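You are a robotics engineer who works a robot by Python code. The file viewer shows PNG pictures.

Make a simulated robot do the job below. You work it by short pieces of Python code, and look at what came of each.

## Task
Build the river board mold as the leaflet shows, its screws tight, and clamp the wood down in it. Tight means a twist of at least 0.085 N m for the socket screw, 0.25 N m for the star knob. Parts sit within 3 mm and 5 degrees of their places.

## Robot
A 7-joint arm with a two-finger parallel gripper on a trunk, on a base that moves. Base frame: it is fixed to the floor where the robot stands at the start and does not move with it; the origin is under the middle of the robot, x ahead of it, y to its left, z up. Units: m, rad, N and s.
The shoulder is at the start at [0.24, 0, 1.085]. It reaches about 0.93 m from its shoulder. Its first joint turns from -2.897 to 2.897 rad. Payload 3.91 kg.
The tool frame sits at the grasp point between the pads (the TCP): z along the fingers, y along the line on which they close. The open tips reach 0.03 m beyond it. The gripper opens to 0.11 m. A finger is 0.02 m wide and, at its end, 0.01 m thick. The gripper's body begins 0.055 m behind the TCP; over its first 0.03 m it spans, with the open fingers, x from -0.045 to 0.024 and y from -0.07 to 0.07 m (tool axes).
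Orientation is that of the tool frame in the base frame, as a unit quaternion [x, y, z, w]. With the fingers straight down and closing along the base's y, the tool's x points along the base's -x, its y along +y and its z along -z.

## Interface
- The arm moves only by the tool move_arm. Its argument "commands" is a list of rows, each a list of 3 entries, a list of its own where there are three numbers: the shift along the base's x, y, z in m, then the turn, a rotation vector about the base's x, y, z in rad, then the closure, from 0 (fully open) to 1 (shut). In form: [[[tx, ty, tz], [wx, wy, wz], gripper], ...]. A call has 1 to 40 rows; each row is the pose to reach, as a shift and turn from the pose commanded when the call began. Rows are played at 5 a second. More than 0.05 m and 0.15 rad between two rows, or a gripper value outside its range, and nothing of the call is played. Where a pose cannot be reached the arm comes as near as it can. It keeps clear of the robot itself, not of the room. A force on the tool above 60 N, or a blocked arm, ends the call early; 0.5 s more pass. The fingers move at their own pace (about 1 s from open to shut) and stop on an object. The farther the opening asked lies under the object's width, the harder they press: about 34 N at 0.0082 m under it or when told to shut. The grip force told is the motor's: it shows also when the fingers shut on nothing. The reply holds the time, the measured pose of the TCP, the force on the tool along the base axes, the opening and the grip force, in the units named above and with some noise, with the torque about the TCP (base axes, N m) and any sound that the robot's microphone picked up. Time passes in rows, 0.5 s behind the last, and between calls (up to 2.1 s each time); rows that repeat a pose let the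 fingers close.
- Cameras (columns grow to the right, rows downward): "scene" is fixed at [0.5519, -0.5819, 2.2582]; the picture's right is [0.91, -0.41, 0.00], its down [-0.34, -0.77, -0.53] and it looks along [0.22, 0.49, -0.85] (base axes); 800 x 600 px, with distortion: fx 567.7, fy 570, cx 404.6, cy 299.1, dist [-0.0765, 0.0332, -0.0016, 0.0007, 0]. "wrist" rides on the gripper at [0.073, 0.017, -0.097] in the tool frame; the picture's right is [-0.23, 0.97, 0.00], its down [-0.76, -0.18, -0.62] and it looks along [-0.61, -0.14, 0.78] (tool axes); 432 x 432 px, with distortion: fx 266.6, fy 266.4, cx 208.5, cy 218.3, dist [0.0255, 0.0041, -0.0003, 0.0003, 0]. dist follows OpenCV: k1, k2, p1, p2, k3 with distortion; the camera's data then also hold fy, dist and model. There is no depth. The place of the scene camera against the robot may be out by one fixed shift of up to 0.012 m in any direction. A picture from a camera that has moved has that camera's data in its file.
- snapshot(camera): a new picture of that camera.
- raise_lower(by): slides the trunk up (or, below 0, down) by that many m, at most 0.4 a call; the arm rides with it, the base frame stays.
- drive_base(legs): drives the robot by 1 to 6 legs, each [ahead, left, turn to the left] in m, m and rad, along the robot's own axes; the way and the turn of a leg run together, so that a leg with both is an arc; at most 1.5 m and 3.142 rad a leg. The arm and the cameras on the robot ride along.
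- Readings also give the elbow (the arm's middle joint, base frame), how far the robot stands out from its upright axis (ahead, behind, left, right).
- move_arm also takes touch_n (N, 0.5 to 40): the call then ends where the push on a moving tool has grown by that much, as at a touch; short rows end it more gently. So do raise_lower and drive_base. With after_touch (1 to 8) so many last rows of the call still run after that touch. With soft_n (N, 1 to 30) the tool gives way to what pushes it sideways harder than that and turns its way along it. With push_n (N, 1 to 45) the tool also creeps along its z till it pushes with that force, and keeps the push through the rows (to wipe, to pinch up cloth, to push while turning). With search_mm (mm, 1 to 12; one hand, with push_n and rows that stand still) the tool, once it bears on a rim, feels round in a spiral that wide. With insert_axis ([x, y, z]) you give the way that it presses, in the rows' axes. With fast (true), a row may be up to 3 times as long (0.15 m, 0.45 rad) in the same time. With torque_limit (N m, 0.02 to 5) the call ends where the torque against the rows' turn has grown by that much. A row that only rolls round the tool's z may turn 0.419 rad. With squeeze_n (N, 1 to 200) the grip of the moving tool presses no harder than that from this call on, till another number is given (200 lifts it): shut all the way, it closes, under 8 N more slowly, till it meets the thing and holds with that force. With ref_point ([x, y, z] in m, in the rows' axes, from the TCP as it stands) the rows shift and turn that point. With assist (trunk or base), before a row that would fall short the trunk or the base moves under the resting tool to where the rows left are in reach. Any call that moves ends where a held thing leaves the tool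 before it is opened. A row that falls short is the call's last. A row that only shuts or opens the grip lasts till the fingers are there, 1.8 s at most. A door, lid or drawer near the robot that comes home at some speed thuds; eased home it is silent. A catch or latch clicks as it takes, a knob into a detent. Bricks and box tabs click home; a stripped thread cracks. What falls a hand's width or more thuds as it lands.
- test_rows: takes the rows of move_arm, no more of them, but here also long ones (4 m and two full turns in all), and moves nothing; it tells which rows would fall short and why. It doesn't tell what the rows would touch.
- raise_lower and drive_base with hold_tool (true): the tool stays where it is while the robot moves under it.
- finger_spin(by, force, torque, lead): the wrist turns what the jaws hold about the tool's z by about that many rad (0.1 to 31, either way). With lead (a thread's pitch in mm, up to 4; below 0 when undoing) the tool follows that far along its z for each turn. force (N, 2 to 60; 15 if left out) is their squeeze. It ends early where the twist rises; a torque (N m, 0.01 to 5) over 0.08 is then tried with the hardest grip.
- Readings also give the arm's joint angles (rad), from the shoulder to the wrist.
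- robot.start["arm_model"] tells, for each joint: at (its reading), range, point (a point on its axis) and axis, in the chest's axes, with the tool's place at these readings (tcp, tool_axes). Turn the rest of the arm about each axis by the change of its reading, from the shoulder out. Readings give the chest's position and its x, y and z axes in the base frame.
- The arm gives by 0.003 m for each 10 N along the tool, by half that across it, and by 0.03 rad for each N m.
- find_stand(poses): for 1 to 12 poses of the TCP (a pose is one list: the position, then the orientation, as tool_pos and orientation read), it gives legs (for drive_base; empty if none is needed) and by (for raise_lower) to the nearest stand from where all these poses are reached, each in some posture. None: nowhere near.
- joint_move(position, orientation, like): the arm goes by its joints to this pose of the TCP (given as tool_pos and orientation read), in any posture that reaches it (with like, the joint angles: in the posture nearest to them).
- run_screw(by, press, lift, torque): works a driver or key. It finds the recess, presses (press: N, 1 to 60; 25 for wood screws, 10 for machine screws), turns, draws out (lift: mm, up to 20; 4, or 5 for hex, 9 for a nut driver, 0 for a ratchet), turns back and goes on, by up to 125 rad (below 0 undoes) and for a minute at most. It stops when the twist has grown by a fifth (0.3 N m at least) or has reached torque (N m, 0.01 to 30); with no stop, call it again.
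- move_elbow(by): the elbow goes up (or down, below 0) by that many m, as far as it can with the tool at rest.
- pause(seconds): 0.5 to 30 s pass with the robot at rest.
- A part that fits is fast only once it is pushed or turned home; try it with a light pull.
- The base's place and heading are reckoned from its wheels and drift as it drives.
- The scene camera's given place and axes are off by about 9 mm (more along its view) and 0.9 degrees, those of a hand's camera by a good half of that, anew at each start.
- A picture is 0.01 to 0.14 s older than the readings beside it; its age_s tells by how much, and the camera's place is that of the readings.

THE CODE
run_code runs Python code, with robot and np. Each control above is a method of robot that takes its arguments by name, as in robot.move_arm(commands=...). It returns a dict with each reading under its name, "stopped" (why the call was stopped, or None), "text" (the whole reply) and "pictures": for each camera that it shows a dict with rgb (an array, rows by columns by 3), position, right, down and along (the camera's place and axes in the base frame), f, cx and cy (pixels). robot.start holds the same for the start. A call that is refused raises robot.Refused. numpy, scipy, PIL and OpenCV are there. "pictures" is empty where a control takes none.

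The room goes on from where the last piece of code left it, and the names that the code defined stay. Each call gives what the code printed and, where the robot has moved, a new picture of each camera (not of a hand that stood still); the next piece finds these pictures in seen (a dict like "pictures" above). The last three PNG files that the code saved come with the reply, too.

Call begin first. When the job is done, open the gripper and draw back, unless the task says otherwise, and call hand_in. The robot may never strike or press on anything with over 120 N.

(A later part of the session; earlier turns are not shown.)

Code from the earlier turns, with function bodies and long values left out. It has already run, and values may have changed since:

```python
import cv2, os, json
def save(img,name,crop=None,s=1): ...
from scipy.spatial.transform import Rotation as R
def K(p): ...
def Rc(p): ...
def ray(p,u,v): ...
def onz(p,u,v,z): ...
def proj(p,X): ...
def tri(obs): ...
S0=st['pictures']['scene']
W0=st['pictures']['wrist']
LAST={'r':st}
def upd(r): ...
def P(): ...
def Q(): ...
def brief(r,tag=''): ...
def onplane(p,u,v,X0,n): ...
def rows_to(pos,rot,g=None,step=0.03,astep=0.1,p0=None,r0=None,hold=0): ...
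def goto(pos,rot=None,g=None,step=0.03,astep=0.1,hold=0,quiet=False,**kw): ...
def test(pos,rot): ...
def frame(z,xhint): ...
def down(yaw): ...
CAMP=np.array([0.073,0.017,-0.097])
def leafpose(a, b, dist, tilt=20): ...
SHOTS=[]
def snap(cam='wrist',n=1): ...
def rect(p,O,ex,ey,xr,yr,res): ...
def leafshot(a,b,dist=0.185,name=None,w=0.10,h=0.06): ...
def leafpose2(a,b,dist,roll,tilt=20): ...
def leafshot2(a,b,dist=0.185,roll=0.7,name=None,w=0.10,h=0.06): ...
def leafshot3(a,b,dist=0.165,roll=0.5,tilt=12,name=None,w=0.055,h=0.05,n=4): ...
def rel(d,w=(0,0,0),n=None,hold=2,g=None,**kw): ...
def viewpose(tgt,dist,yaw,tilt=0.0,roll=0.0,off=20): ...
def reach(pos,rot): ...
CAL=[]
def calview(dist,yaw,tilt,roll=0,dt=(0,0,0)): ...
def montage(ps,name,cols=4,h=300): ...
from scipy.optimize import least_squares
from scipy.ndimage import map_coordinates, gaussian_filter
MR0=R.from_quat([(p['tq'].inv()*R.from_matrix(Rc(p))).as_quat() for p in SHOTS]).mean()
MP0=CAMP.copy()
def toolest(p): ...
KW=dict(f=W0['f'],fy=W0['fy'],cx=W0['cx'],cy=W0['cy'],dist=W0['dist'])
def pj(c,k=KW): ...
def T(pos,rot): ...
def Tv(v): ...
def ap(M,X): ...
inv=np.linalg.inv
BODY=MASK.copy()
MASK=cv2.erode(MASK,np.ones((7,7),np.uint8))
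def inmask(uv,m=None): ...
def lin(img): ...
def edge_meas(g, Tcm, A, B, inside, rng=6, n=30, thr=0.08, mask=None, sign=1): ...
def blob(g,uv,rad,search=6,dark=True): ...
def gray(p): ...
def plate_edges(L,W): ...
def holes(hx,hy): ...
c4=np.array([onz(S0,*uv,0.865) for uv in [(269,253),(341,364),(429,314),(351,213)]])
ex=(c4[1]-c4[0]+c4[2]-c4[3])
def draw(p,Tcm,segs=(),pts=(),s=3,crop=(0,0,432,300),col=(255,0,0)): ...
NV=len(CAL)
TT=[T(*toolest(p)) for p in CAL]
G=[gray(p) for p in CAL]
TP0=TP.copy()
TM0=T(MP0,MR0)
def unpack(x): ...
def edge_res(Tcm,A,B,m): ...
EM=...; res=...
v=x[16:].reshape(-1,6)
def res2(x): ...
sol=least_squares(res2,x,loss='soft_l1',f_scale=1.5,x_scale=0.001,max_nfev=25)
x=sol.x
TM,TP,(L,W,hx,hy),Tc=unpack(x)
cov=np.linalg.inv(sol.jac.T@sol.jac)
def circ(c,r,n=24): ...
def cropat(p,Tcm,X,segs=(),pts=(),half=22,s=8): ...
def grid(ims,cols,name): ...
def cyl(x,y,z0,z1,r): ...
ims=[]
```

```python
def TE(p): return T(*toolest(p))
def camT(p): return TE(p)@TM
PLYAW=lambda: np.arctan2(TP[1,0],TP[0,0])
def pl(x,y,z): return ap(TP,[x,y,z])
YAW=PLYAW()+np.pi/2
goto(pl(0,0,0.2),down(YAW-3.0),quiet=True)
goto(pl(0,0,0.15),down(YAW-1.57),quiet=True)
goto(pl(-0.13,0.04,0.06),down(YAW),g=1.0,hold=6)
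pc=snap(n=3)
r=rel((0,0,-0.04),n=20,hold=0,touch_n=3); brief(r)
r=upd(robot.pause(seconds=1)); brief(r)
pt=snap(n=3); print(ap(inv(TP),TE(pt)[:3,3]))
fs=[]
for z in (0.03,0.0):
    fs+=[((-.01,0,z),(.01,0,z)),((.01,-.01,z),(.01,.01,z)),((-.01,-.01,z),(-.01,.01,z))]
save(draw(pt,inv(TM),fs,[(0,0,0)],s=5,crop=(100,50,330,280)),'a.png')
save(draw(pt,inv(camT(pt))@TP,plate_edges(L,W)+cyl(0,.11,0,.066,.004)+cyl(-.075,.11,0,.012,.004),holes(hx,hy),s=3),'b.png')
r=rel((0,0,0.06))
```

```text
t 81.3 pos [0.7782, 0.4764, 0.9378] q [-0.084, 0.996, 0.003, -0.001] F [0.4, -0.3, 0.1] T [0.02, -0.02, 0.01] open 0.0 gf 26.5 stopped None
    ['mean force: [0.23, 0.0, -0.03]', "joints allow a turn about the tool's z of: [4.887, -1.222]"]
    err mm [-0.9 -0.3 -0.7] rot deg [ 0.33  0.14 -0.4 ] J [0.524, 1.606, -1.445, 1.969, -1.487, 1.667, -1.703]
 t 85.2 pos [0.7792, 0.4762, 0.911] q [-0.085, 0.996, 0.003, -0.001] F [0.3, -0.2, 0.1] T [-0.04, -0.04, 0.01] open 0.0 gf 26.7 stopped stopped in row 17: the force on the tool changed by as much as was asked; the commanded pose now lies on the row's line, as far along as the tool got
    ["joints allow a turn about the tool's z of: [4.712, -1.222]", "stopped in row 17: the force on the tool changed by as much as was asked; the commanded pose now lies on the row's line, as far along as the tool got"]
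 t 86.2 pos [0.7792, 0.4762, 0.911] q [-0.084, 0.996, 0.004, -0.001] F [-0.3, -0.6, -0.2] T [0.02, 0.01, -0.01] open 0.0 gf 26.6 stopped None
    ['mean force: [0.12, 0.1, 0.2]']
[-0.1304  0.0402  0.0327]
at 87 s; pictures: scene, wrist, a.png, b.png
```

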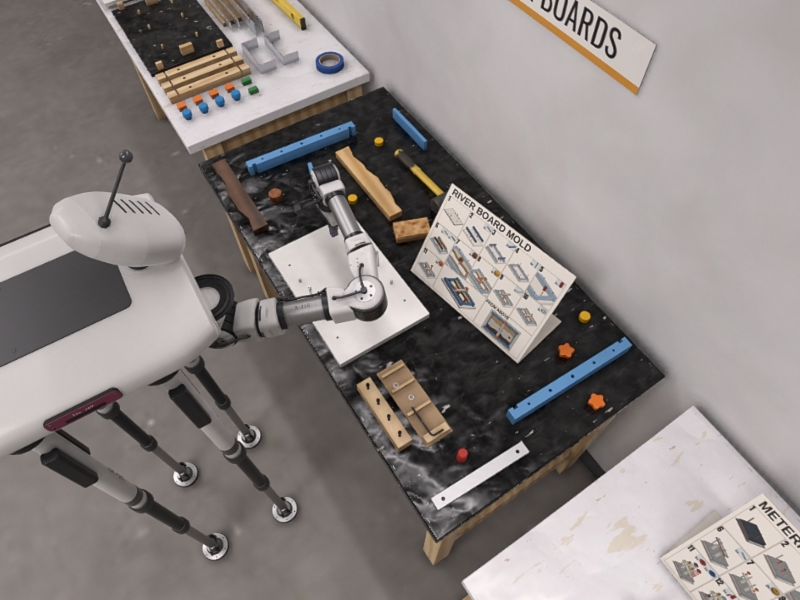

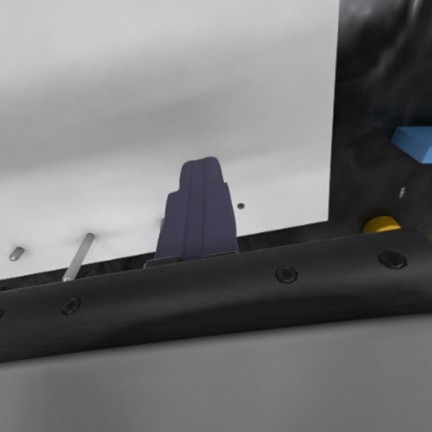

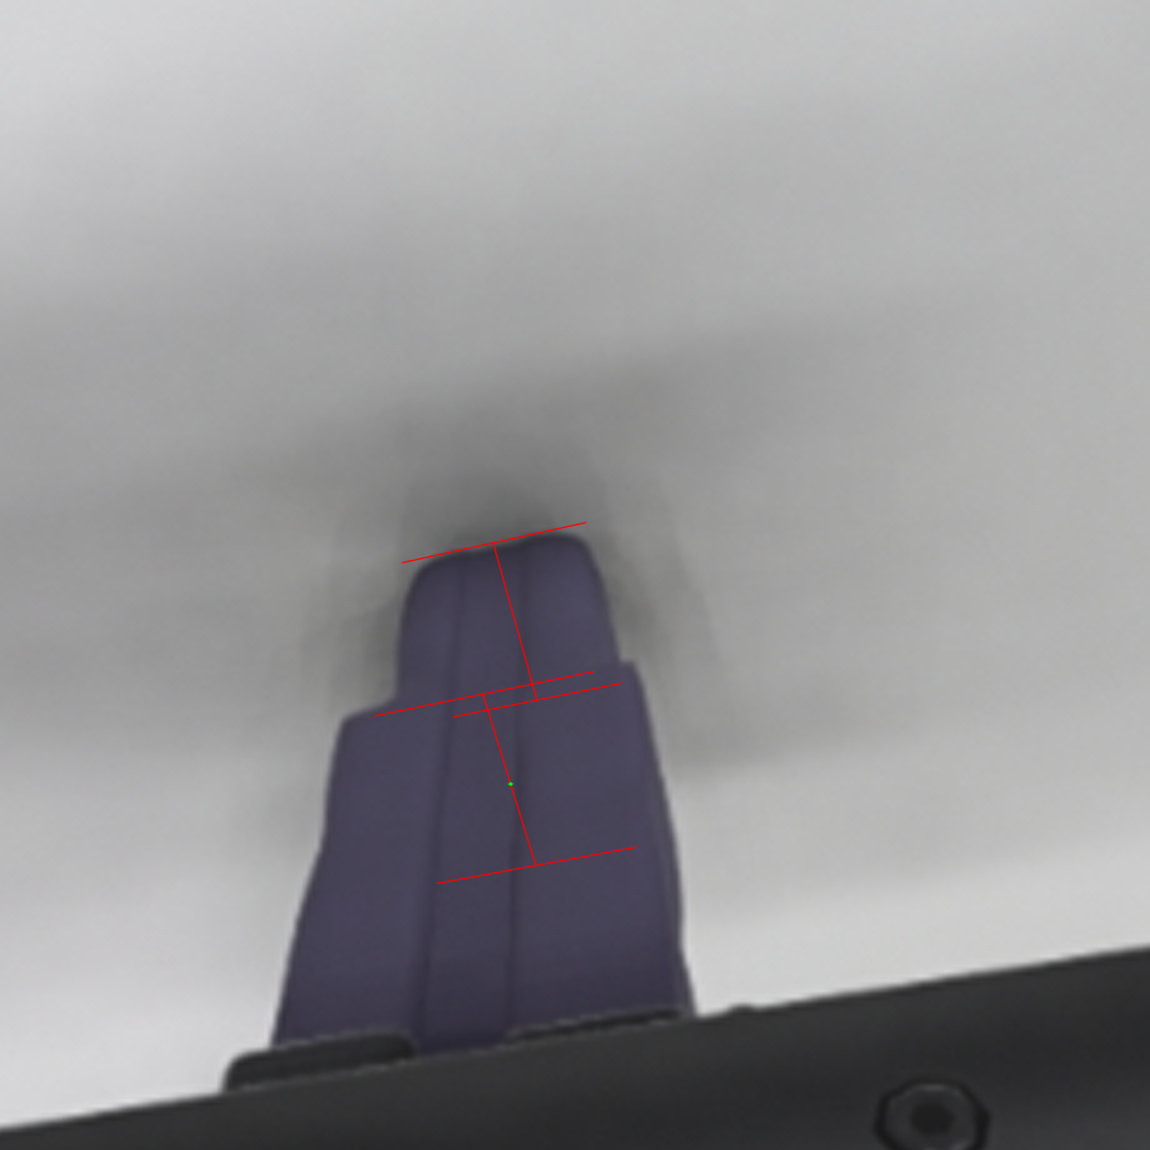

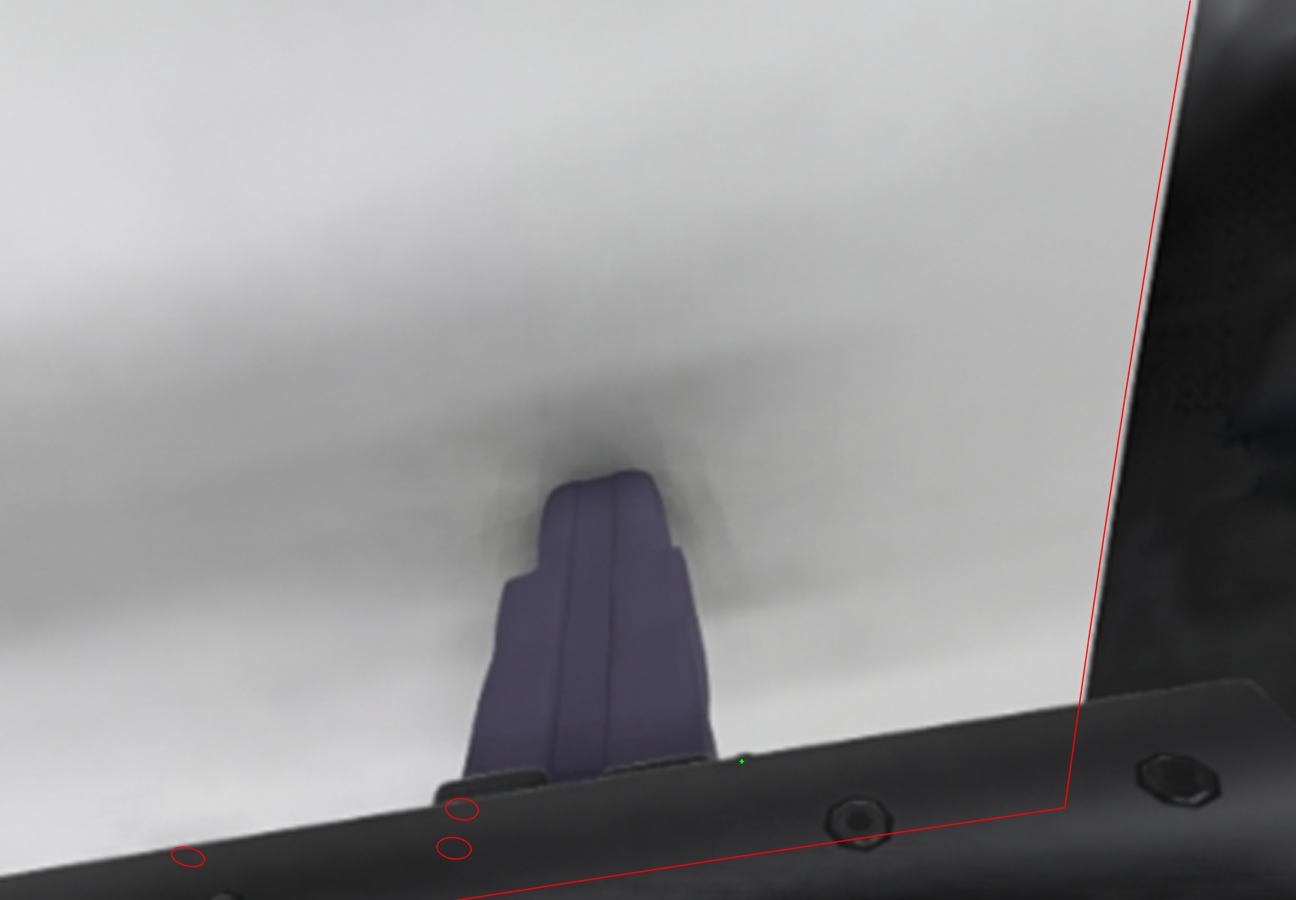

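```python
MASKC=BODY.copy(); cv2.fillPoly(MASKC,[np.array([[176,160],[220,152],[244,250],[140,272]])],0); MASKC=cv2.erode(MASKC,np.ones((7,7),np.uint8)); MASKC[:3]=0;MASKC[:,:3]=0;MASKC[:,-3:]=0
def hullmask(m,Tcm,X,grow=5):
    c=ap(Tcm,np.array(X,float)); c=c[(c[:,2]>0.005)]
    if len(c)<3: return m
    c[:,0]=np.clip(c[:,0],-2*c[:,2],2*c[:,2]);c[:,1]=np.clip(c[:,1],-2*c[:,2],2*c[:,2])
    uv=pj(c); h=cv2.convexHull(np.round(uv).astype(np.int32)); k=np.zeros_like(m); cv2.fillPoly(k,[h],1)
    k=cv2.dilate(k,np.ones((2*grow+1,2*grow+1),np.uint8)); return m*(1-k)
def boxpts(x0,x1,y0,y1,z0,z1,n=2): return np.array([[x,y,z] for x in np.linspace(x0,x1,n) for y in (y0,y1) for z in (z0,z1)])
def fingermask(op,grow=4):
    m=cv2.erode(BODY,np.ones((7,7),np.uint8)); m[:3]=0;m[:,:3]=0;m[:,-3:]=0
    for s in(-1,1):
        h=op/2
        m=hullmask(m,inv(TM),np.vstack([boxpts(-.01,.01,s*h,s*(h+.01),0.0,0.032),boxpts(-.012,.012,s*h,s*(h+.016),-0.055,0.003)]),grow)
    return m
def track(p,TPx,edges,pts=(),mask=None,rngs=(6,3,2.5),sp=0.0007,sr=0.0015,thr=0.08,verbose=True):
    """refine tool pose in the model frame. edges: (A,B,inside[,sign]); pts: (X,rad)"""
    g=gray(p);T0=inv(TPx)@TE(p);x=np.zeros(6)
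    Tc_=lambda x: inv(T0@Tv(x)@TM)
    for rng in rngs:
        Tc=Tc_(x);EMs=[edge_meas(g,Tc,e_[0],e_[1],e_[2],rng=rng,n=max(8,int(np.linalg.norm(np.subtract(e_[0],e_[1]))/0.005)),thr=thr,mask=mask,sign=(e_[3] if len(e_)>3 else 1)) for e_ in edges];hm=[]
        for X,rad in pts:
            c=ap(Tc,X);uv=pj(c)
            if c[2]>0.02 and abs(c[0]/c[2])<1 and abs(c[1]/c[2])<1 and inmask(uv[None]+np.array([[0,0],[5,0],[-5,0],[0,5],[0,-5]]),mask).all():
                b,con=blob(g,uv,rad*266/c[2],search=rng)
                if con>0.08: hm.append((X,b))
        def rs(x):
            Tc=Tc_(x);r=[x[:3]/sp,x[3:]/sr]
            for e_,m in zip(edges,EMs):
                if len(m): r.append(edge_res(Tc,e_[0],e_[1],m)/(0.3*max(1,np.sqrt(len(m)/6))))
            for X,b in hm: r.append((pj(ap(Tc,X))-b)/0.25)
            return np.concatenate(r)
        s=least_squares(rs,x,loss='soft_l1',f_scale=1.5,x_scale=0.001);x=s.x
    Tt=T0@Tv(x)
    if verbose:
        sd=np.sqrt(np.diag(np.linalg.inv(s.jac.T@s.jac)))
        print('track n',[len(m) for m in EMs],len(hm),'cost',round(s.cost,1),'corr mm',(x[:3]*1000).round(2),'deg',np.degrees(x[3:]).round(2),'sd',(sd[:3]*1000).round(2),'tool',(Tt[:3,3]*1000).round(2))
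    return Tt
PE=plate_edges(.44,.29); PH=[(h,0.0023) for h in holes(.145,.11)]
goto(pl(0.16,0.085,0.08),down(YAW),quiet=True)
goto(pl(0.16,0.085,0.036),down(YAW),quiet=True,hold=2)
for i in range(9):
    r=rel((0,0,-0.001),hold=4); p=snap(n=2)
    print(r['mean force'],(ap(inv(TP),TE(p)[:3,3])*1000).round(1),end=' ')
    Tt=track(p,TP,PE,PH,MASKC)
    if r['mean force'][2]>7: break
save(draw(p,inv(Tt@TM),PE,holes(hx,hy),s=3),'b.png')
r=rel((0,0,0.08))
```

```text
[-0.2, -0.06, 0.15] [159.2  85.3  35. ] track n [0, 28, 14, 0] 0 cost 1.0 corr mm [ 0.45 -0.84  0.01] deg [ 0.02  0.01 -0.01] sd [0.51 0.34 0.52] tool [160.06  84.82  34.99]
[-0.14, -0.09, -0.21] [159.4  85.   34.6] track n [0, 27, 1, 0] 0 cost 2.3 corr mm [ 0.97 -1.18  0.23] deg [ 0.04  0.02 -0.03] sd [0.63 0.38 0.6 ] tool [160.6   84.05  34.4 ]
[0.07, 0.06, 0.05] [160.2  84.9  33.3] track n [0, 27, 2, 0] 0 cost 1.1 corr mm [ 0.63 -0.6   0.23] deg [ 0.02  0.03 -0.04] sd [0.56 0.35 0.54] tool [160.77  84.23  33.06]
[-0.26, -0.13, 0.03] [159.6  84.8  32.3] track n [0, 28, 0, 0] 0 cost 1.0 corr mm [ 0.   -0.81 -0.41] deg [ 0.01  0.02 -0.03] sd [0.7  0.43 0.71] tool [160.41  84.84  32.76]
[0.28, -0.18, 1.71] [159.4  85.7  31.8] track n [0, 28, 0, 0] 0 cost 1.1 corr mm [ 0.   -0.95 -0.46] deg [ 0.01  0.   -0.01] sd [0.7  0.45 0.73] tool [160.33  85.71  32.24]
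[0.23, -0.11, 4.99] [159.4  85.7  31.8] track n [0, 28, 0, 0] 0 cost 1.1 corr mm [ 0.   -0.95 -0.46] deg [ 0.01  0.   -0.01] sd [0.7  0.45 0.73] tool [160.32  85.67  32.25]
[0.51, -0.41, 7.08] [159.4  85.7  31.8] track n [0, 28, 0, 0] 0 cost 1.1 corr mm [ 0.   -0.92 -0.45] deg [ 0.01  0.   -0.01] sd [0.7  0.44 0.73] tool [160.33  85.66  32.24]
at 99 s; pictures: scene, wrist, b.png
```

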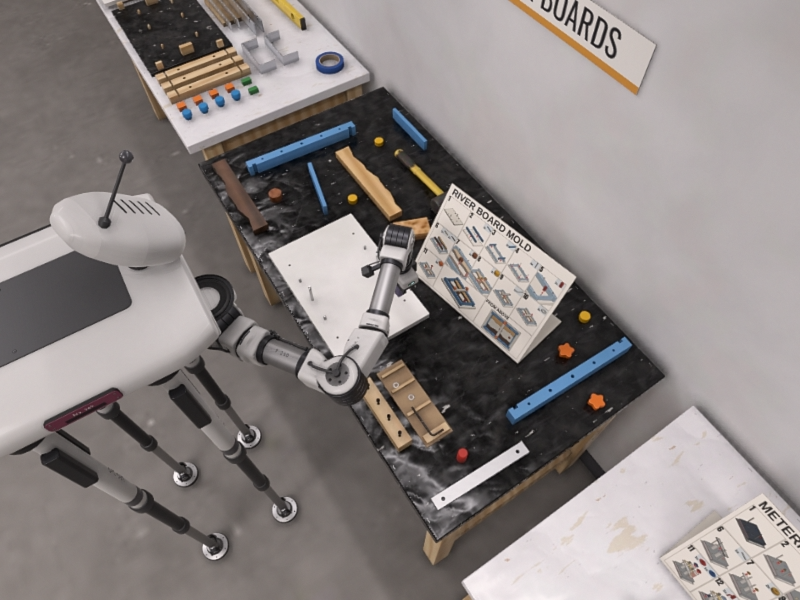

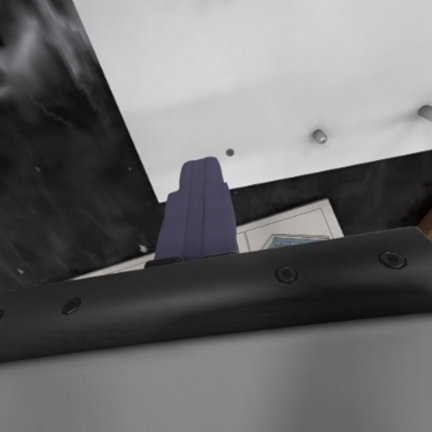

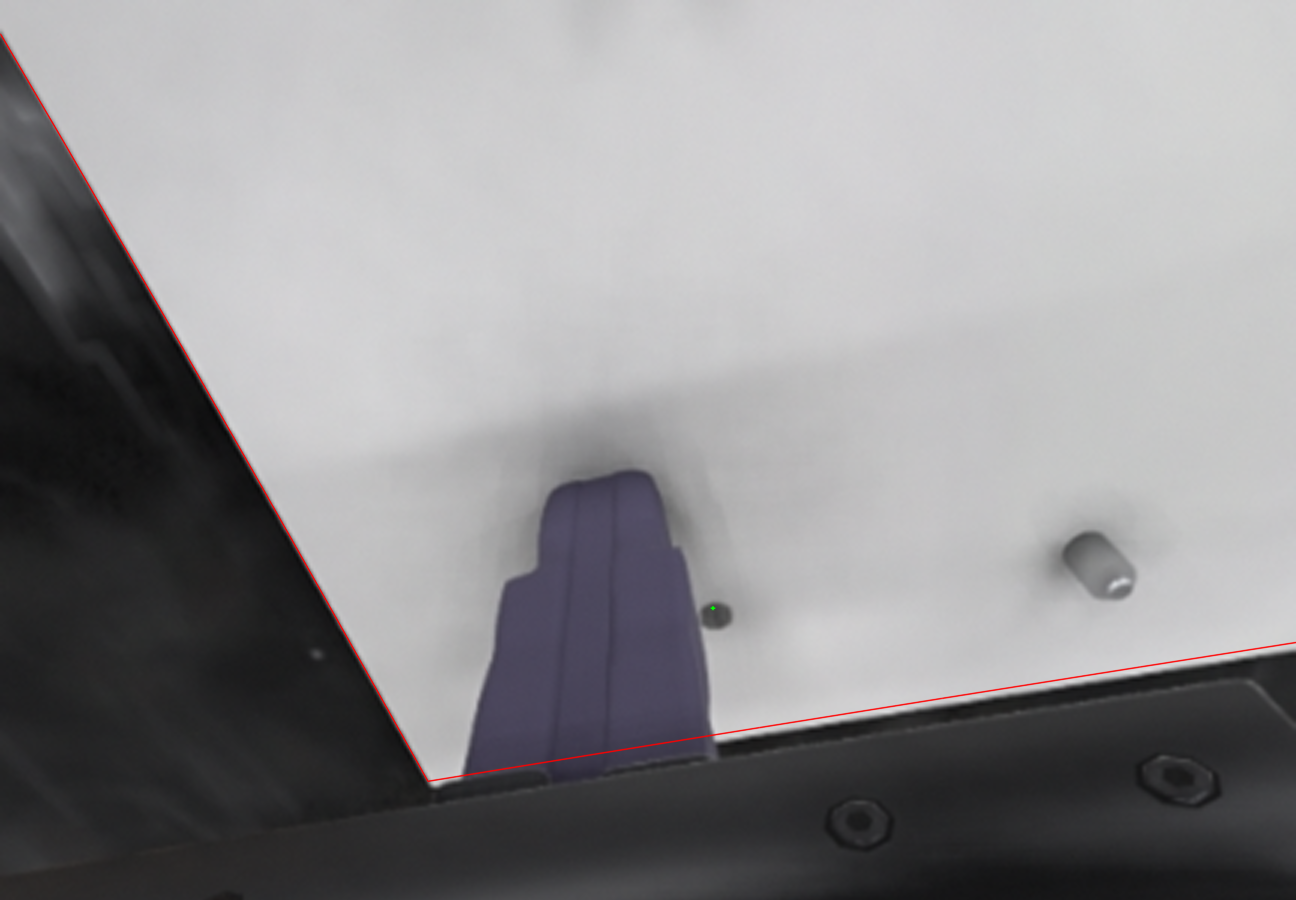

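```python
CAL2=[]
goto(pl(0.16,0.06,0.13),down(YAW),g=0.0,quiet=True,hold=4)
def cv_(X,yaw,tilt=0,roll=0):
    rot=down(YAW+yaw)*R.from_euler('y',np.radians(tilt))*R.from_euler('x',np.radians(roll));pos=pl(*X)
    if np.linalg.norm(pos[:2]-P()[:2])>0.06 or (rot*Q().inv()).magnitude()>0.3:
        hi=max(P()[2],pl(0,0,0.135)[2]); goto([*P()[:2],hi],quiet=True)
        t=reach([*pos[:2],hi],rot)
        if not t.startswith('every'): print('skip',X,t[:100]); return
        goto([*pos[:2],max(hi,pos[2])],rot,quiet=True)
    t=reach(pos,rot)
    if not t.startswith('every'): print('skip',X,t[:100]); return
    goto(pos,rot,hold=3,quiet=True); p=snap(n=2); CAL2.append(p)
for a in [((0.17,0.09,0.06),0),((0.16,0.08,0.11),0,-12),((0.17,0.09,0.06),-1.57),((0.17,0.08,0.08),-0.8,10),((0.17,-0.08,0.06),-1.57),((0.16,-0.08,0.1),-2.3,0,12),((0.17,-0.08,0.06),-3.14),((-0.17,-0.08,0.06),-3.14),((-0.16,-0.08,0.10),-3.9,12),((-0.17,-0.08,0.06),-4.5),((-0.17,0.08,0.06),-4.4),((-0.16,0.1,0.09),-3.14,15),((-0.16,0.08,0.09),-1.57,15,-10),((-0.17,0.09,0.06),0),((-0.15,0.07,0.12),0.5,-10)]:
    cv_(*a)
goto([*P()[:2],1.05],quiet=True)
ims=[draw(p,inv(camT(p))@TP,PE,holes(hx,hy),s=1) for p in CAL2]
grid(ims,4,'a.png')
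```

```text
at 166 s; pictures: scene, wrist, a.png
```

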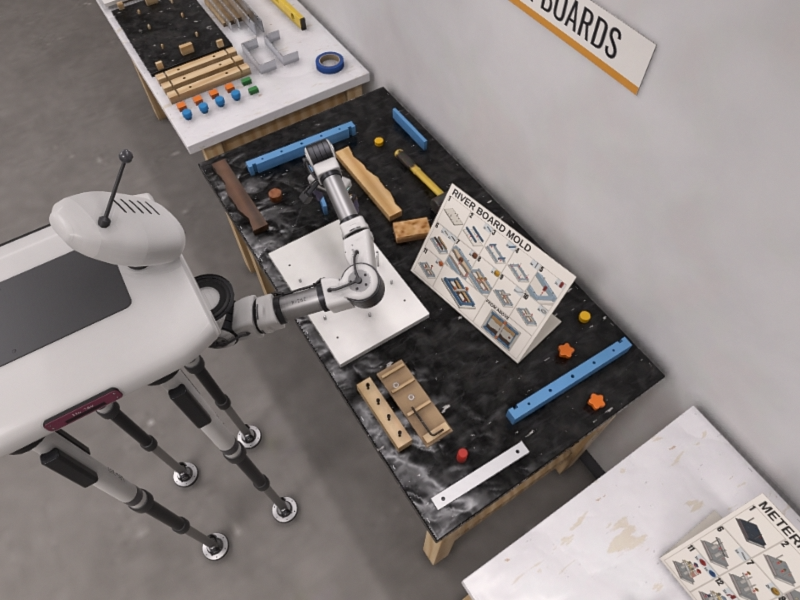

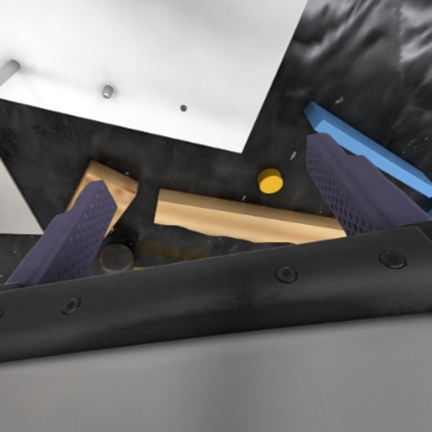

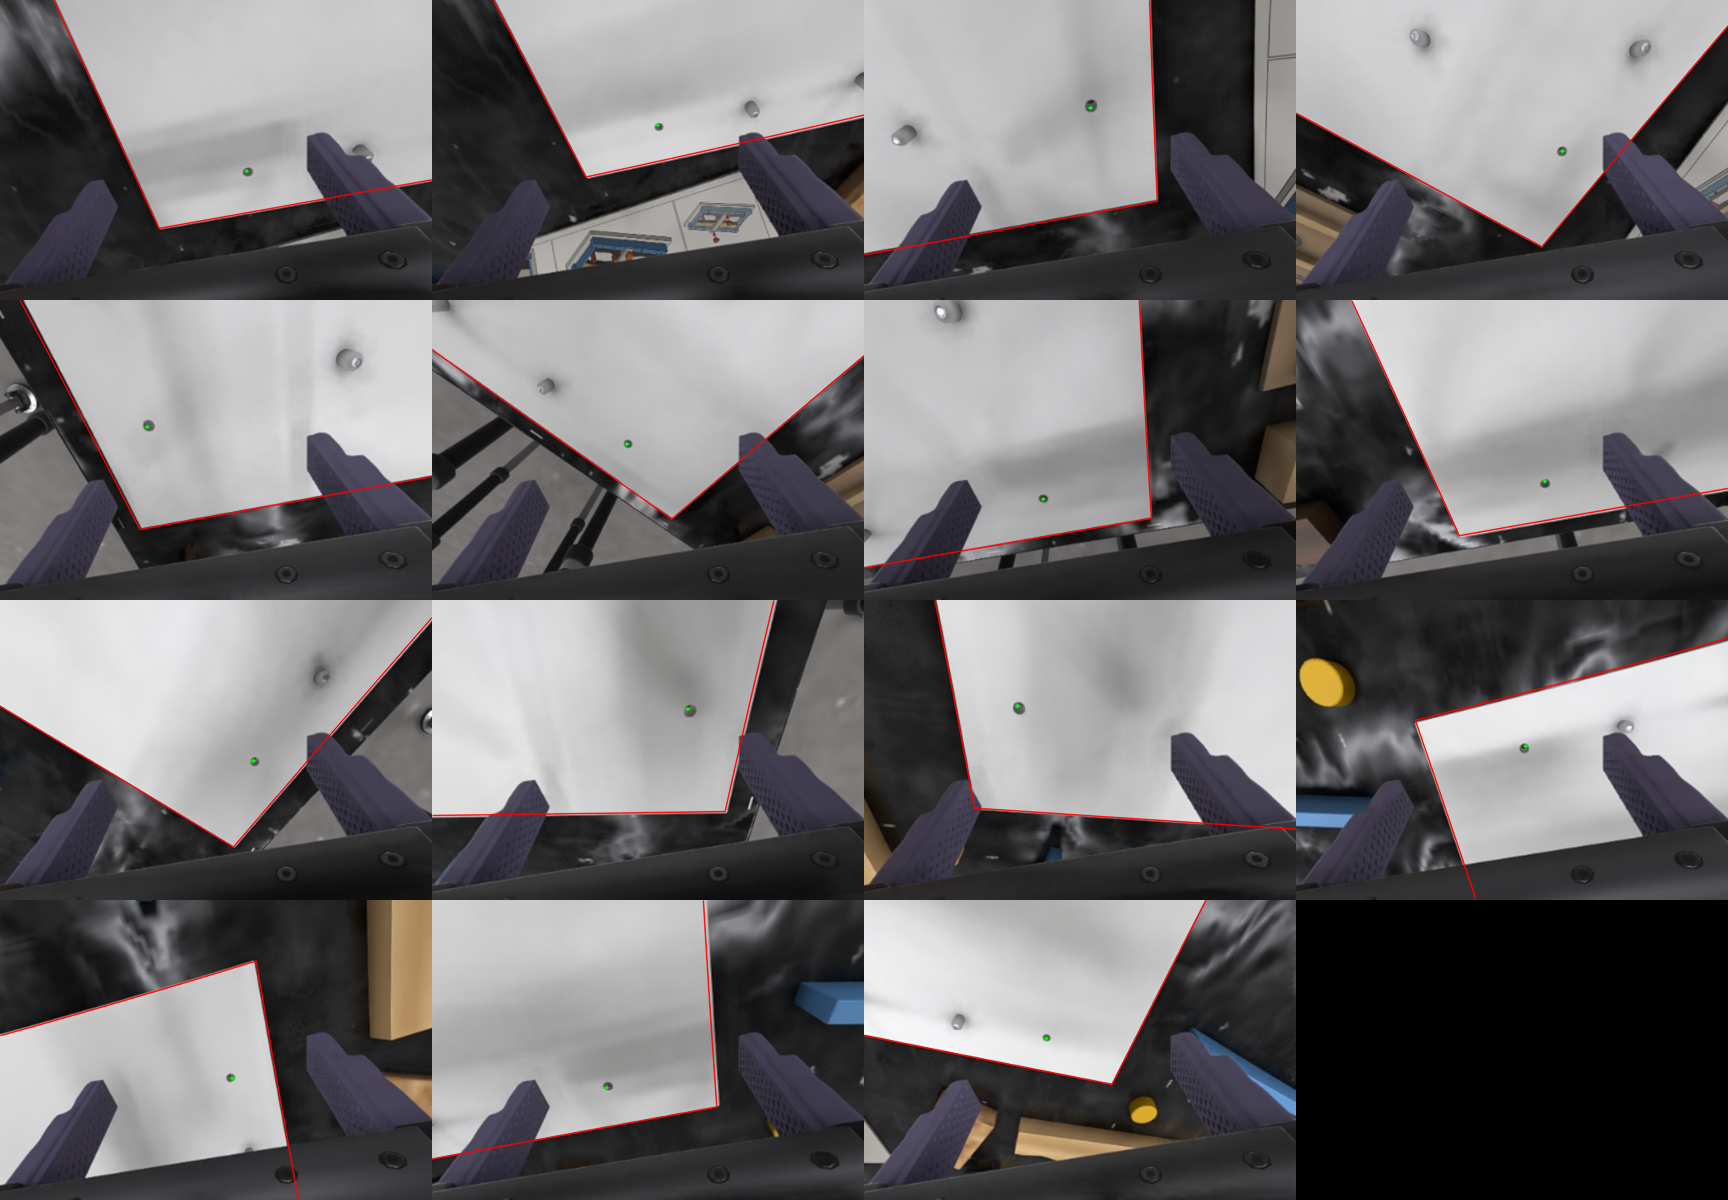

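```python
ALL=CAL+CAL2; NV=len(ALL); TT=[TE(p) for p in ALL]; G=[gray(p) for p in ALL]
TP0=TP.copy(); TM0=TM.copy()
x=np.zeros(16+6*NV); x[12:16]=[0.44,0.29,0.145,0.11]
for it,rng in enumerate([5,3]):
    TM,TP,(L,W,hx,hy),Tc=unpack(x)
    EM=[[edge_meas(G[i],Tc[i],*e_,rng=rng,n=50,thr=0.1) for e_ in plate_edges(L,W)] for i in range(NV)]
    HM=[]
    for i in range(NV):
        hm=[]
        for k,X in enumerate(holes(hx,hy)):
            c=ap(Tc[i],X)
            if c[2]<0.03 or max(abs(c[0]),abs(c[1]))>c[2]: continue
            uv=pj(c)
            if inmask(uv[None])[0] and min(uv[0],uv[1],431-uv[0])>8:
                b,con=blob(G[i],uv,0.0025*266/c[2],search=rng)
                if con>0.12: hm.append((k,b))
        HM.append(hm)
    def res3(x):
        return np.concatenate([res(x),(x[14:16]-[0.145,0.11])/0.00003,(x[12:14]-[.44,.29])/0.0002,x[9:11]/0.0002])
    sol=least_squares(res3,x,loss='soft_l1',f_scale=2.5,x_scale=0.001,max_nfev=15);x=sol.x
    print(it,sol.cost,len(sol.fun),'mount',x[:3]*1000,np.degrees(x[3:6]),'plate',x[6:9]*1000,np.degrees(x[9:12]),'dims',x[12:16])
TM,TP,(L,W,hx,hy),Tc=unpack(x)
print(TM,TP)
v=x[16:].reshape(-1,6)
for i in range(NV):
    Tt=TT[i]@Tv(v[i]); p=ALL[i]; rq=R.from_matrix(Rc(p))*MR0.inv()
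    print(i,ap(inv(TP),Tt[:3,3]),'tool-true',((p['tp']-Tt[:3,3])*1000).round(1),'cam-true',((p['position']-rq.apply(MP0)-Tt[:3,3])*1000).round(1),np.degrees(v[i,3:]).round(2))
cov=np.linalg.inv(sol.jac.T@sol.jac);print(np.sqrt(np.diag(cov))[:16]*1000)
```

```text
0 120.22831682213334 1813 mount [-0.3248  0.0693 -0.5112] [-0.0056  0.1321 -0.2138] plate [-0.2065 -0.184   0.268 ] [ 0.0069 -0.0046  0.2677] dims [0.4401 0.2903 0.145  0.11  ]
1 100.56822858730123 1850 mount [-0.2926  0.0944 -0.545 ] [-0.0058  0.1277 -0.2177] plate [-0.2069 -0.1841  0.3099] [ 0.007  -0.0051  0.2716] dims [0.4401 0.2903 0.145  0.11  ]
[[-0.224  -0.7648 -0.604   0.0698]
 [ 0.9746 -0.1757 -0.1389  0.0193]
 [ 0.0002 -0.6198  0.7848 -0.1007]
 [ 0.      0.      0.      1.    ]] [[ 0.179   0.9839 -0.0002  0.7622]
 [-0.9839  0.179   0.0001  0.3419]
 [ 0.0001  0.0002  1.      0.8788]
 [ 0.      0.      0.      1.    ]]
0 [ 0.0079 -0.0385  0.2292] tool-true [-0.2 -0.2 -1.9] cam-true [0.5 0.3 1.3] [-0.    0.01  0.01]
1 [ 0.0337 -0.0363  0.23  ] tool-true [-1.   0.5 -0.5] cam-true [-0.2  0.1  0.4] [-0.02 -0.   -0.03]
2 [ 0.0124 -0.0651  0.1573] tool-true [ 0.1 -1.  -0.3] cam-true [ 1.1 -0.4  0.6] [-0.02  0.01 -0.02]
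3 [0.0072 0.0033 0.2329] tool-true [ 0.4 -0.8 -1. ] cam-true [-0.3  0.2  0.9] [ 0.03  0.   -0.02]
4 [-0.0088 -0.0077  0.2316] tool-true [ 0.  -0.1 -0.6] cam-true [0.1 0.1 1.9] [-0.02  0.01  0.05]
5 [-0.0357  0.0163  0.2281] tool-true [-0.2 -0.  -0.2] cam-true [0.3 0.2 0.3] [ 0.    0.   -0.04]
6 [0.0279 0.0149 0.2328] tool-true [-0.9  0.  -0.5] cam-true [ 1.3 -0.9  1.1] [ 0.01  0.02 -0.02]
7 [-0.0145  0.0604  0.1643] tool-true [-0.1  0.4 -0.3] cam-true [0.5 1.3 0.1] [ 0.01 -0.04 -0.01]
8 [0.0122 0.0189 0.2325] tool-true [-0.6 -1.  -0.7] cam-true [ 0.8 -0.1  1. ] [0.   0.03 0.09]
9 [0.0187 0.019  0.2336] tool-true [0.3 0.  0.2] cam-true [-0.4  0.1  0.4] [ 0.02  0.01 -0.01]
10 [ 0.0159 -0.0469  0.2254] tool-true [-0.6 -0.3 -0.1] cam-true [ 0.6 -0.6  1.4] [ 0.01 -0.01  0.02]
11 [ 0.0442 -0.0094  0.1514] tool-true [ 0.6 -0.5 -0.4] cam-true [-0.2  0.6  0.3] [ 0.01 -0.01 -0.  ]
12 [ 0.0064 -0.0037  0.232 ] tool-true [-0.1 -1.  -0.5] cam-true [ 1.  -0.5 -0.5] [ 0.05 -0.04 -0.03]
13 [0.0215 0.0075 0.2328] tool-true [ 0.5 -0.5 -0.5] cam-true [ 0.6 -0.9  1. ] [-0.   -0.06 -0.  ]
14 [0.1702 0.0891 0.0605] tool-true [-0.7  0.4  0.6] cam-true [ 0.5 -0.3  0.1] [-0.01  0.02 -0.02]
15 [0.1617 0.0803 0.1091] tool-true [ 0.7  0.1 -0.3] cam-true [0.4 0.4 1.1] [ 0.01  0.02 -0.02]
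16 [0.1692 0.0906 0.0604] tool-true [-0.2 -0.1 -0.7] cam-true [-0.5  1.5  0. ] [ 0.02 -0.01 -0.03]
17 [0.1703 0.0782 0.0796] tool-true [-0.8 -1.1 -0.4] cam-true [-0.4 -0.5  0.7] [ 0.   -0.01 -0.02]
18 [ 0.1684 -0.0815  0.0604] tool-true [ 0.1  0.2 -1.5] cam-true [0.7 1.4 0.1] [-0.    0.    0.02]
19 [ 0.1579 -0.0798  0.0996] tool-true [ 0.  -0.3 -1.4] cam-true [0.7 0.1 0.8] [0.   0.02 0.02]
20 [ 0.1708 -0.0797  0.0593] tool-true [-0.5  0.3 -0.7] cam-true [ 0.8 -0.6  0.4] [ 0.   -0.01 -0.01]
21 [-0.17   -0.0792  0.0616] tool-true [-1.1  0.  -0.3] cam-true [0.3 0.2 1.9] [-0.    0.    0.02]
22 [-0.1606 -0.0782  0.0999] tool-true [-0.4  0.8 -0.1] cam-true [-0.6 -1.1 -0.6] [ 0.01 -0.01 -0.01]
23 [-0.1691 -0.0778  0.0608] tool-true [-1.   0.6 -0.1] cam-true [-0.2  1.4  1.3] [-0.05  0.02  0.05]
24 [-0.1693  0.08    0.0593] tool-true [0.1 0.4 0.1] cam-true [ 0.4  0.2 -0.1] [-0.02 -0.01  0.02]
25 [-0.1598  0.1005  0.0892] tool-true [-0.6 -0.1 -0.9] cam-true [-0.4  1.1  0.3] [-0.01  0.01 -0.01]
26 [-0.1604  0.0822  0.0915] tool-true [-0.6  0.2 -1. ] cam-true [0.2 0.1 0.2] [ 0.01  0.01 -0.04]
27 [-0.1704  0.0893  0.0607] tool-true [-0.8  0.7  0.5] cam-true [-0.1  1.4  0.8] [0.01 0.02 0.04]
28 [-0.1495  0.0705  0.1193] tool-true [ 0.1 -0.6 -1. ] cam-true [ 1.1 -0.8 -0.2] [-0.03 -0.01  0.02]
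[0.2075 0.5278 0.7391 0.4759 0.6836 0.8883 0.1494 0.1508 0.8736 0.1919
 0.1829 1.0105 0.1236 0.0867 0.027  0.0261]
at 166 s; pictures: none, as the robot has not moved
```

```python
TP=T(TP[:3,3],R.from_euler('z',PLYAW())); TPW=TP.copy(); YAW=PLYAW()+np.pi/2
KS=dict(f=S0['f'],fy=S0['fy'],cx=S0['cx'],cy=S0['cy'],dist=S0['dist'])
gS=gray(S0)
Xs=[(-.22,-.145,0),(-.22,.145,0),(.22,.145,0),(.22,-.145,0)]; us=[(268.2,252.8),(350.3,212.9),(429.2,313.8),(340.6,364.3)]
for X,uv in zip(holes(.145,.11),[(289,265),(337,337),(404,300),(353,233)]):
    b,c=blob(gS,np.array(uv,float),1.0,search=2); Xs.append(tuple(X)); us.append(b); print(b,c)
TS0=T(S0['position'],R.from_matrix(Rc(S0)))
def rs(x): return np.concatenate([((pj(ap(inv(TS0@Tv(x))@TP,Xs),KS)-np.array(us))/np.array([.5]*4+[.2]*4)[:,None]).ravel(),x[:3]/0.012,x[3:]/0.015])
s=least_squares(rs,np.zeros(6),x_scale=0.001); print(s.x,s.fun.round(1))
TSP=inv(TP)@TS0@Tv(s.x)   # scene camera in plate frame
def ortho(img,Tcm,xr,yr,z,res,k=KW,gridstep=None):
    xs=np.arange(xr[0],xr[1],res);ys=np.arange(yr[1],yr[0],-res);X,Y=np.meshgrid(xs,ys)
    c=ap(Tcm,np.stack([X,Y,np.full_like(X,z)],-1));uv=pj(c,k).astype(np.float32);uv[(c[...,2]<=0)|(np.abs(c[...,0])>1.3*c[...,2])|(np.abs(c[...,1])>1.3*c[...,2])]=-10
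    im=cv2.remap(img,uv[...,0],uv[...,1],cv2.INTER_CUBIC)
    if gridstep:
        ov=im.copy()
        for gx in np.arange(np.ceil(xr[0]/gridstep),xr[1]/gridstep)*gridstep:
            u=int(round((gx-xr[0])/res));cv2.line(ov,(u,0),(u,im.shape[0]),(0,255,0),1);cv2.putText(im,'%g'%round(gx*1000),(u+2,12),0,0.4,(255,0,255),1);cv2.putText(ov,'%g'%round(gx*1000),(u+2,12),0,0.4,(255,0,255),1)
        for gy in np.arange(np.ceil(yr[0]/gridstep),yr[1]/gridstep)*gridstep:
            v=int(round((yr[1]-gy)/res));cv2.line(ov,(0,v),(im.shape[1],v),(0,255,0),1);cv2.putText(im,'%g'%round(gy*1000),(2,v-2),0,0.4,(255,0,255),1);cv2.putText(ov,'%g'%round(gy*1000),(2,v-2),0,0.4,(255,0,255),1)
        im=cv2.addWeighted(im,0.7,ov,0.3,0)
    return im
save(ortho(S0['rgb'],inv(TSP),(-0.8,0.85),(-0.3,0.7),0.005,0.001,KS,0.1),'a.png')
def robot_pl():
    r=LAST['r'];ch=np.array(r['chest position']);ax=np.array(r['chest axes'])[0]
    b=ch-ax*0.14; return ap(inv(TP),b)[:2],np.arctan2(ax[1],ax[0])-YAW
print(robot_pl())
```

```text
[289.1389 264.6888] 0.334640522875817
[337.1089 337.0503] 0.35464052287581693
[404.178  299.9507] 0.35790849673202607
[352.7985 233.2365] 0.2793464052287582
[-0.0048 -0.003   0.0074  0.0014 -0.0029 -0.0199] [-1.1  0.3  0.1 -0.1 -0.2 -1.  -1.6 -0.4  0.4  0.4  0.8 -0.2 -0.1  0.6
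  0.  -0.4 -0.4 -0.2  0.6  0.1 -0.2 -1.3]
(array([ 0.0564, -0.6095]), np.float64(-0.02523272058045095))
at 166 s; pictures: a.png
```

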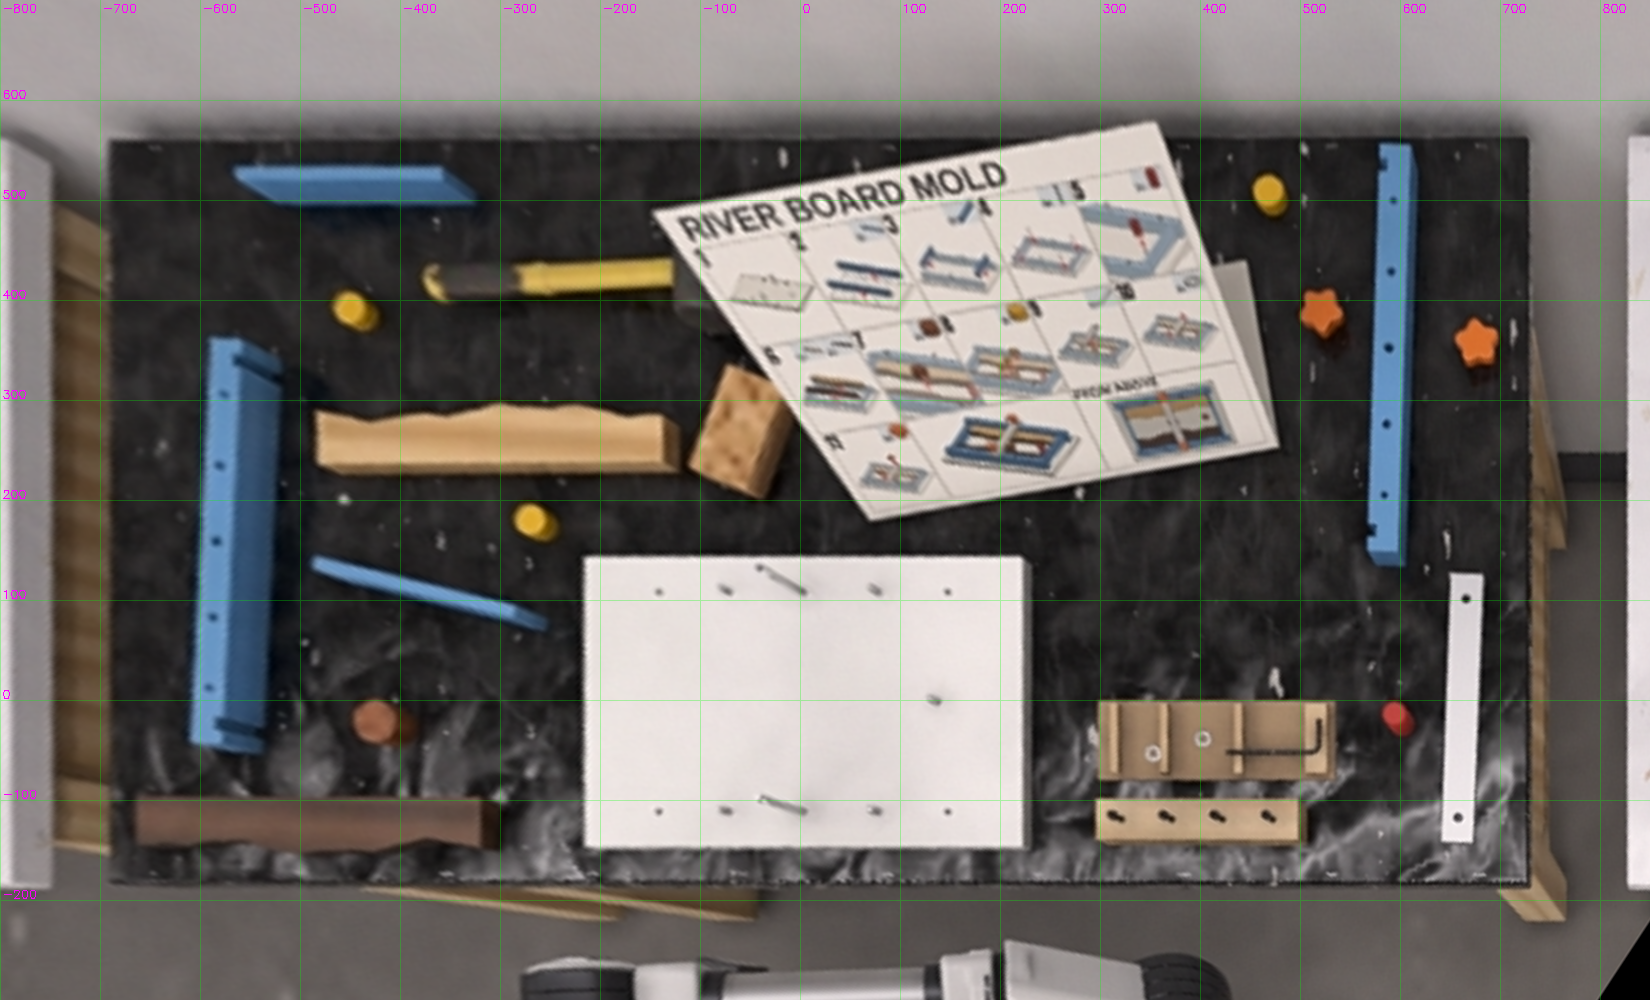

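```python
def sray(u,v):
    n=cv2.undistortPoints(np.array([[[u,v]]],float),K(S0),np.array(S0['dist'],float))[0,0]
    return TSP[:3,3],TSP[:3,:3]@np.array([n[0],n[1],1.])
def sonz(u,v,z):
    o,d=sray(u,v); return o+d*(z-o[2])/d[2]
for uv in [(285,510),(250,437),(185,475),(215,546),(433,562),(273,303),(252,270),(565,470)]:
    print(uv,sonz(*uv,-0.86))
def pdown(yaw): return down(YAW+yaw)
for n,X,y in [('LW',(-0.57,0.153,0.035),0),('RW',(0.595,0.347,0.035),0),('EB',(-0.435,0.51,0.035),-1.57),('puck',(0.468,0.505,0.015),0),('knob',(0.678,0.353,0.035),0)]:
    r=robot.find_stand(poses=[list(map(float,pl(*X)))+list(map(float,pdown(y).as_quat()))]); print(n,r['text'])
save(seen['scene']['rgb'],'a.png',(0,170,400,600),3)
```

```text
(285, 510) [ 0.2371 -0.486  -0.86  ]
(250, 437) [-0.0966 -0.4741 -0.86  ]
(185, 475) [-0.0943 -0.7599 -0.86  ]
(215, 546) [ 0.2134 -0.7669 -0.86  ]
(433, 562) [ 0.6959 -0.1175 -0.86  ]
(273, 303) [-0.6222 -0.1086 -0.86  ]
(252, 270) [-0.8464 -0.1114 -0.86  ]
(565, 470) [ 0.7067  0.5121 -0.86  ]
LW legs: [[0.225, 0.15, 0.0]]
by: 0.0
RW legs: [[0.3, -0.15, 0.0]]
by: 0.0
EB legs: [[0.225, 0.375, 0.0]]
by: 0.0
puck legs: [[0.3, -0.225, 0.0]]
by: 0.0
knob legs: [[0.3, -0.225, 0.0]]
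by: 0.0
at 166 s; pictures: scene, wrist, a.png
```

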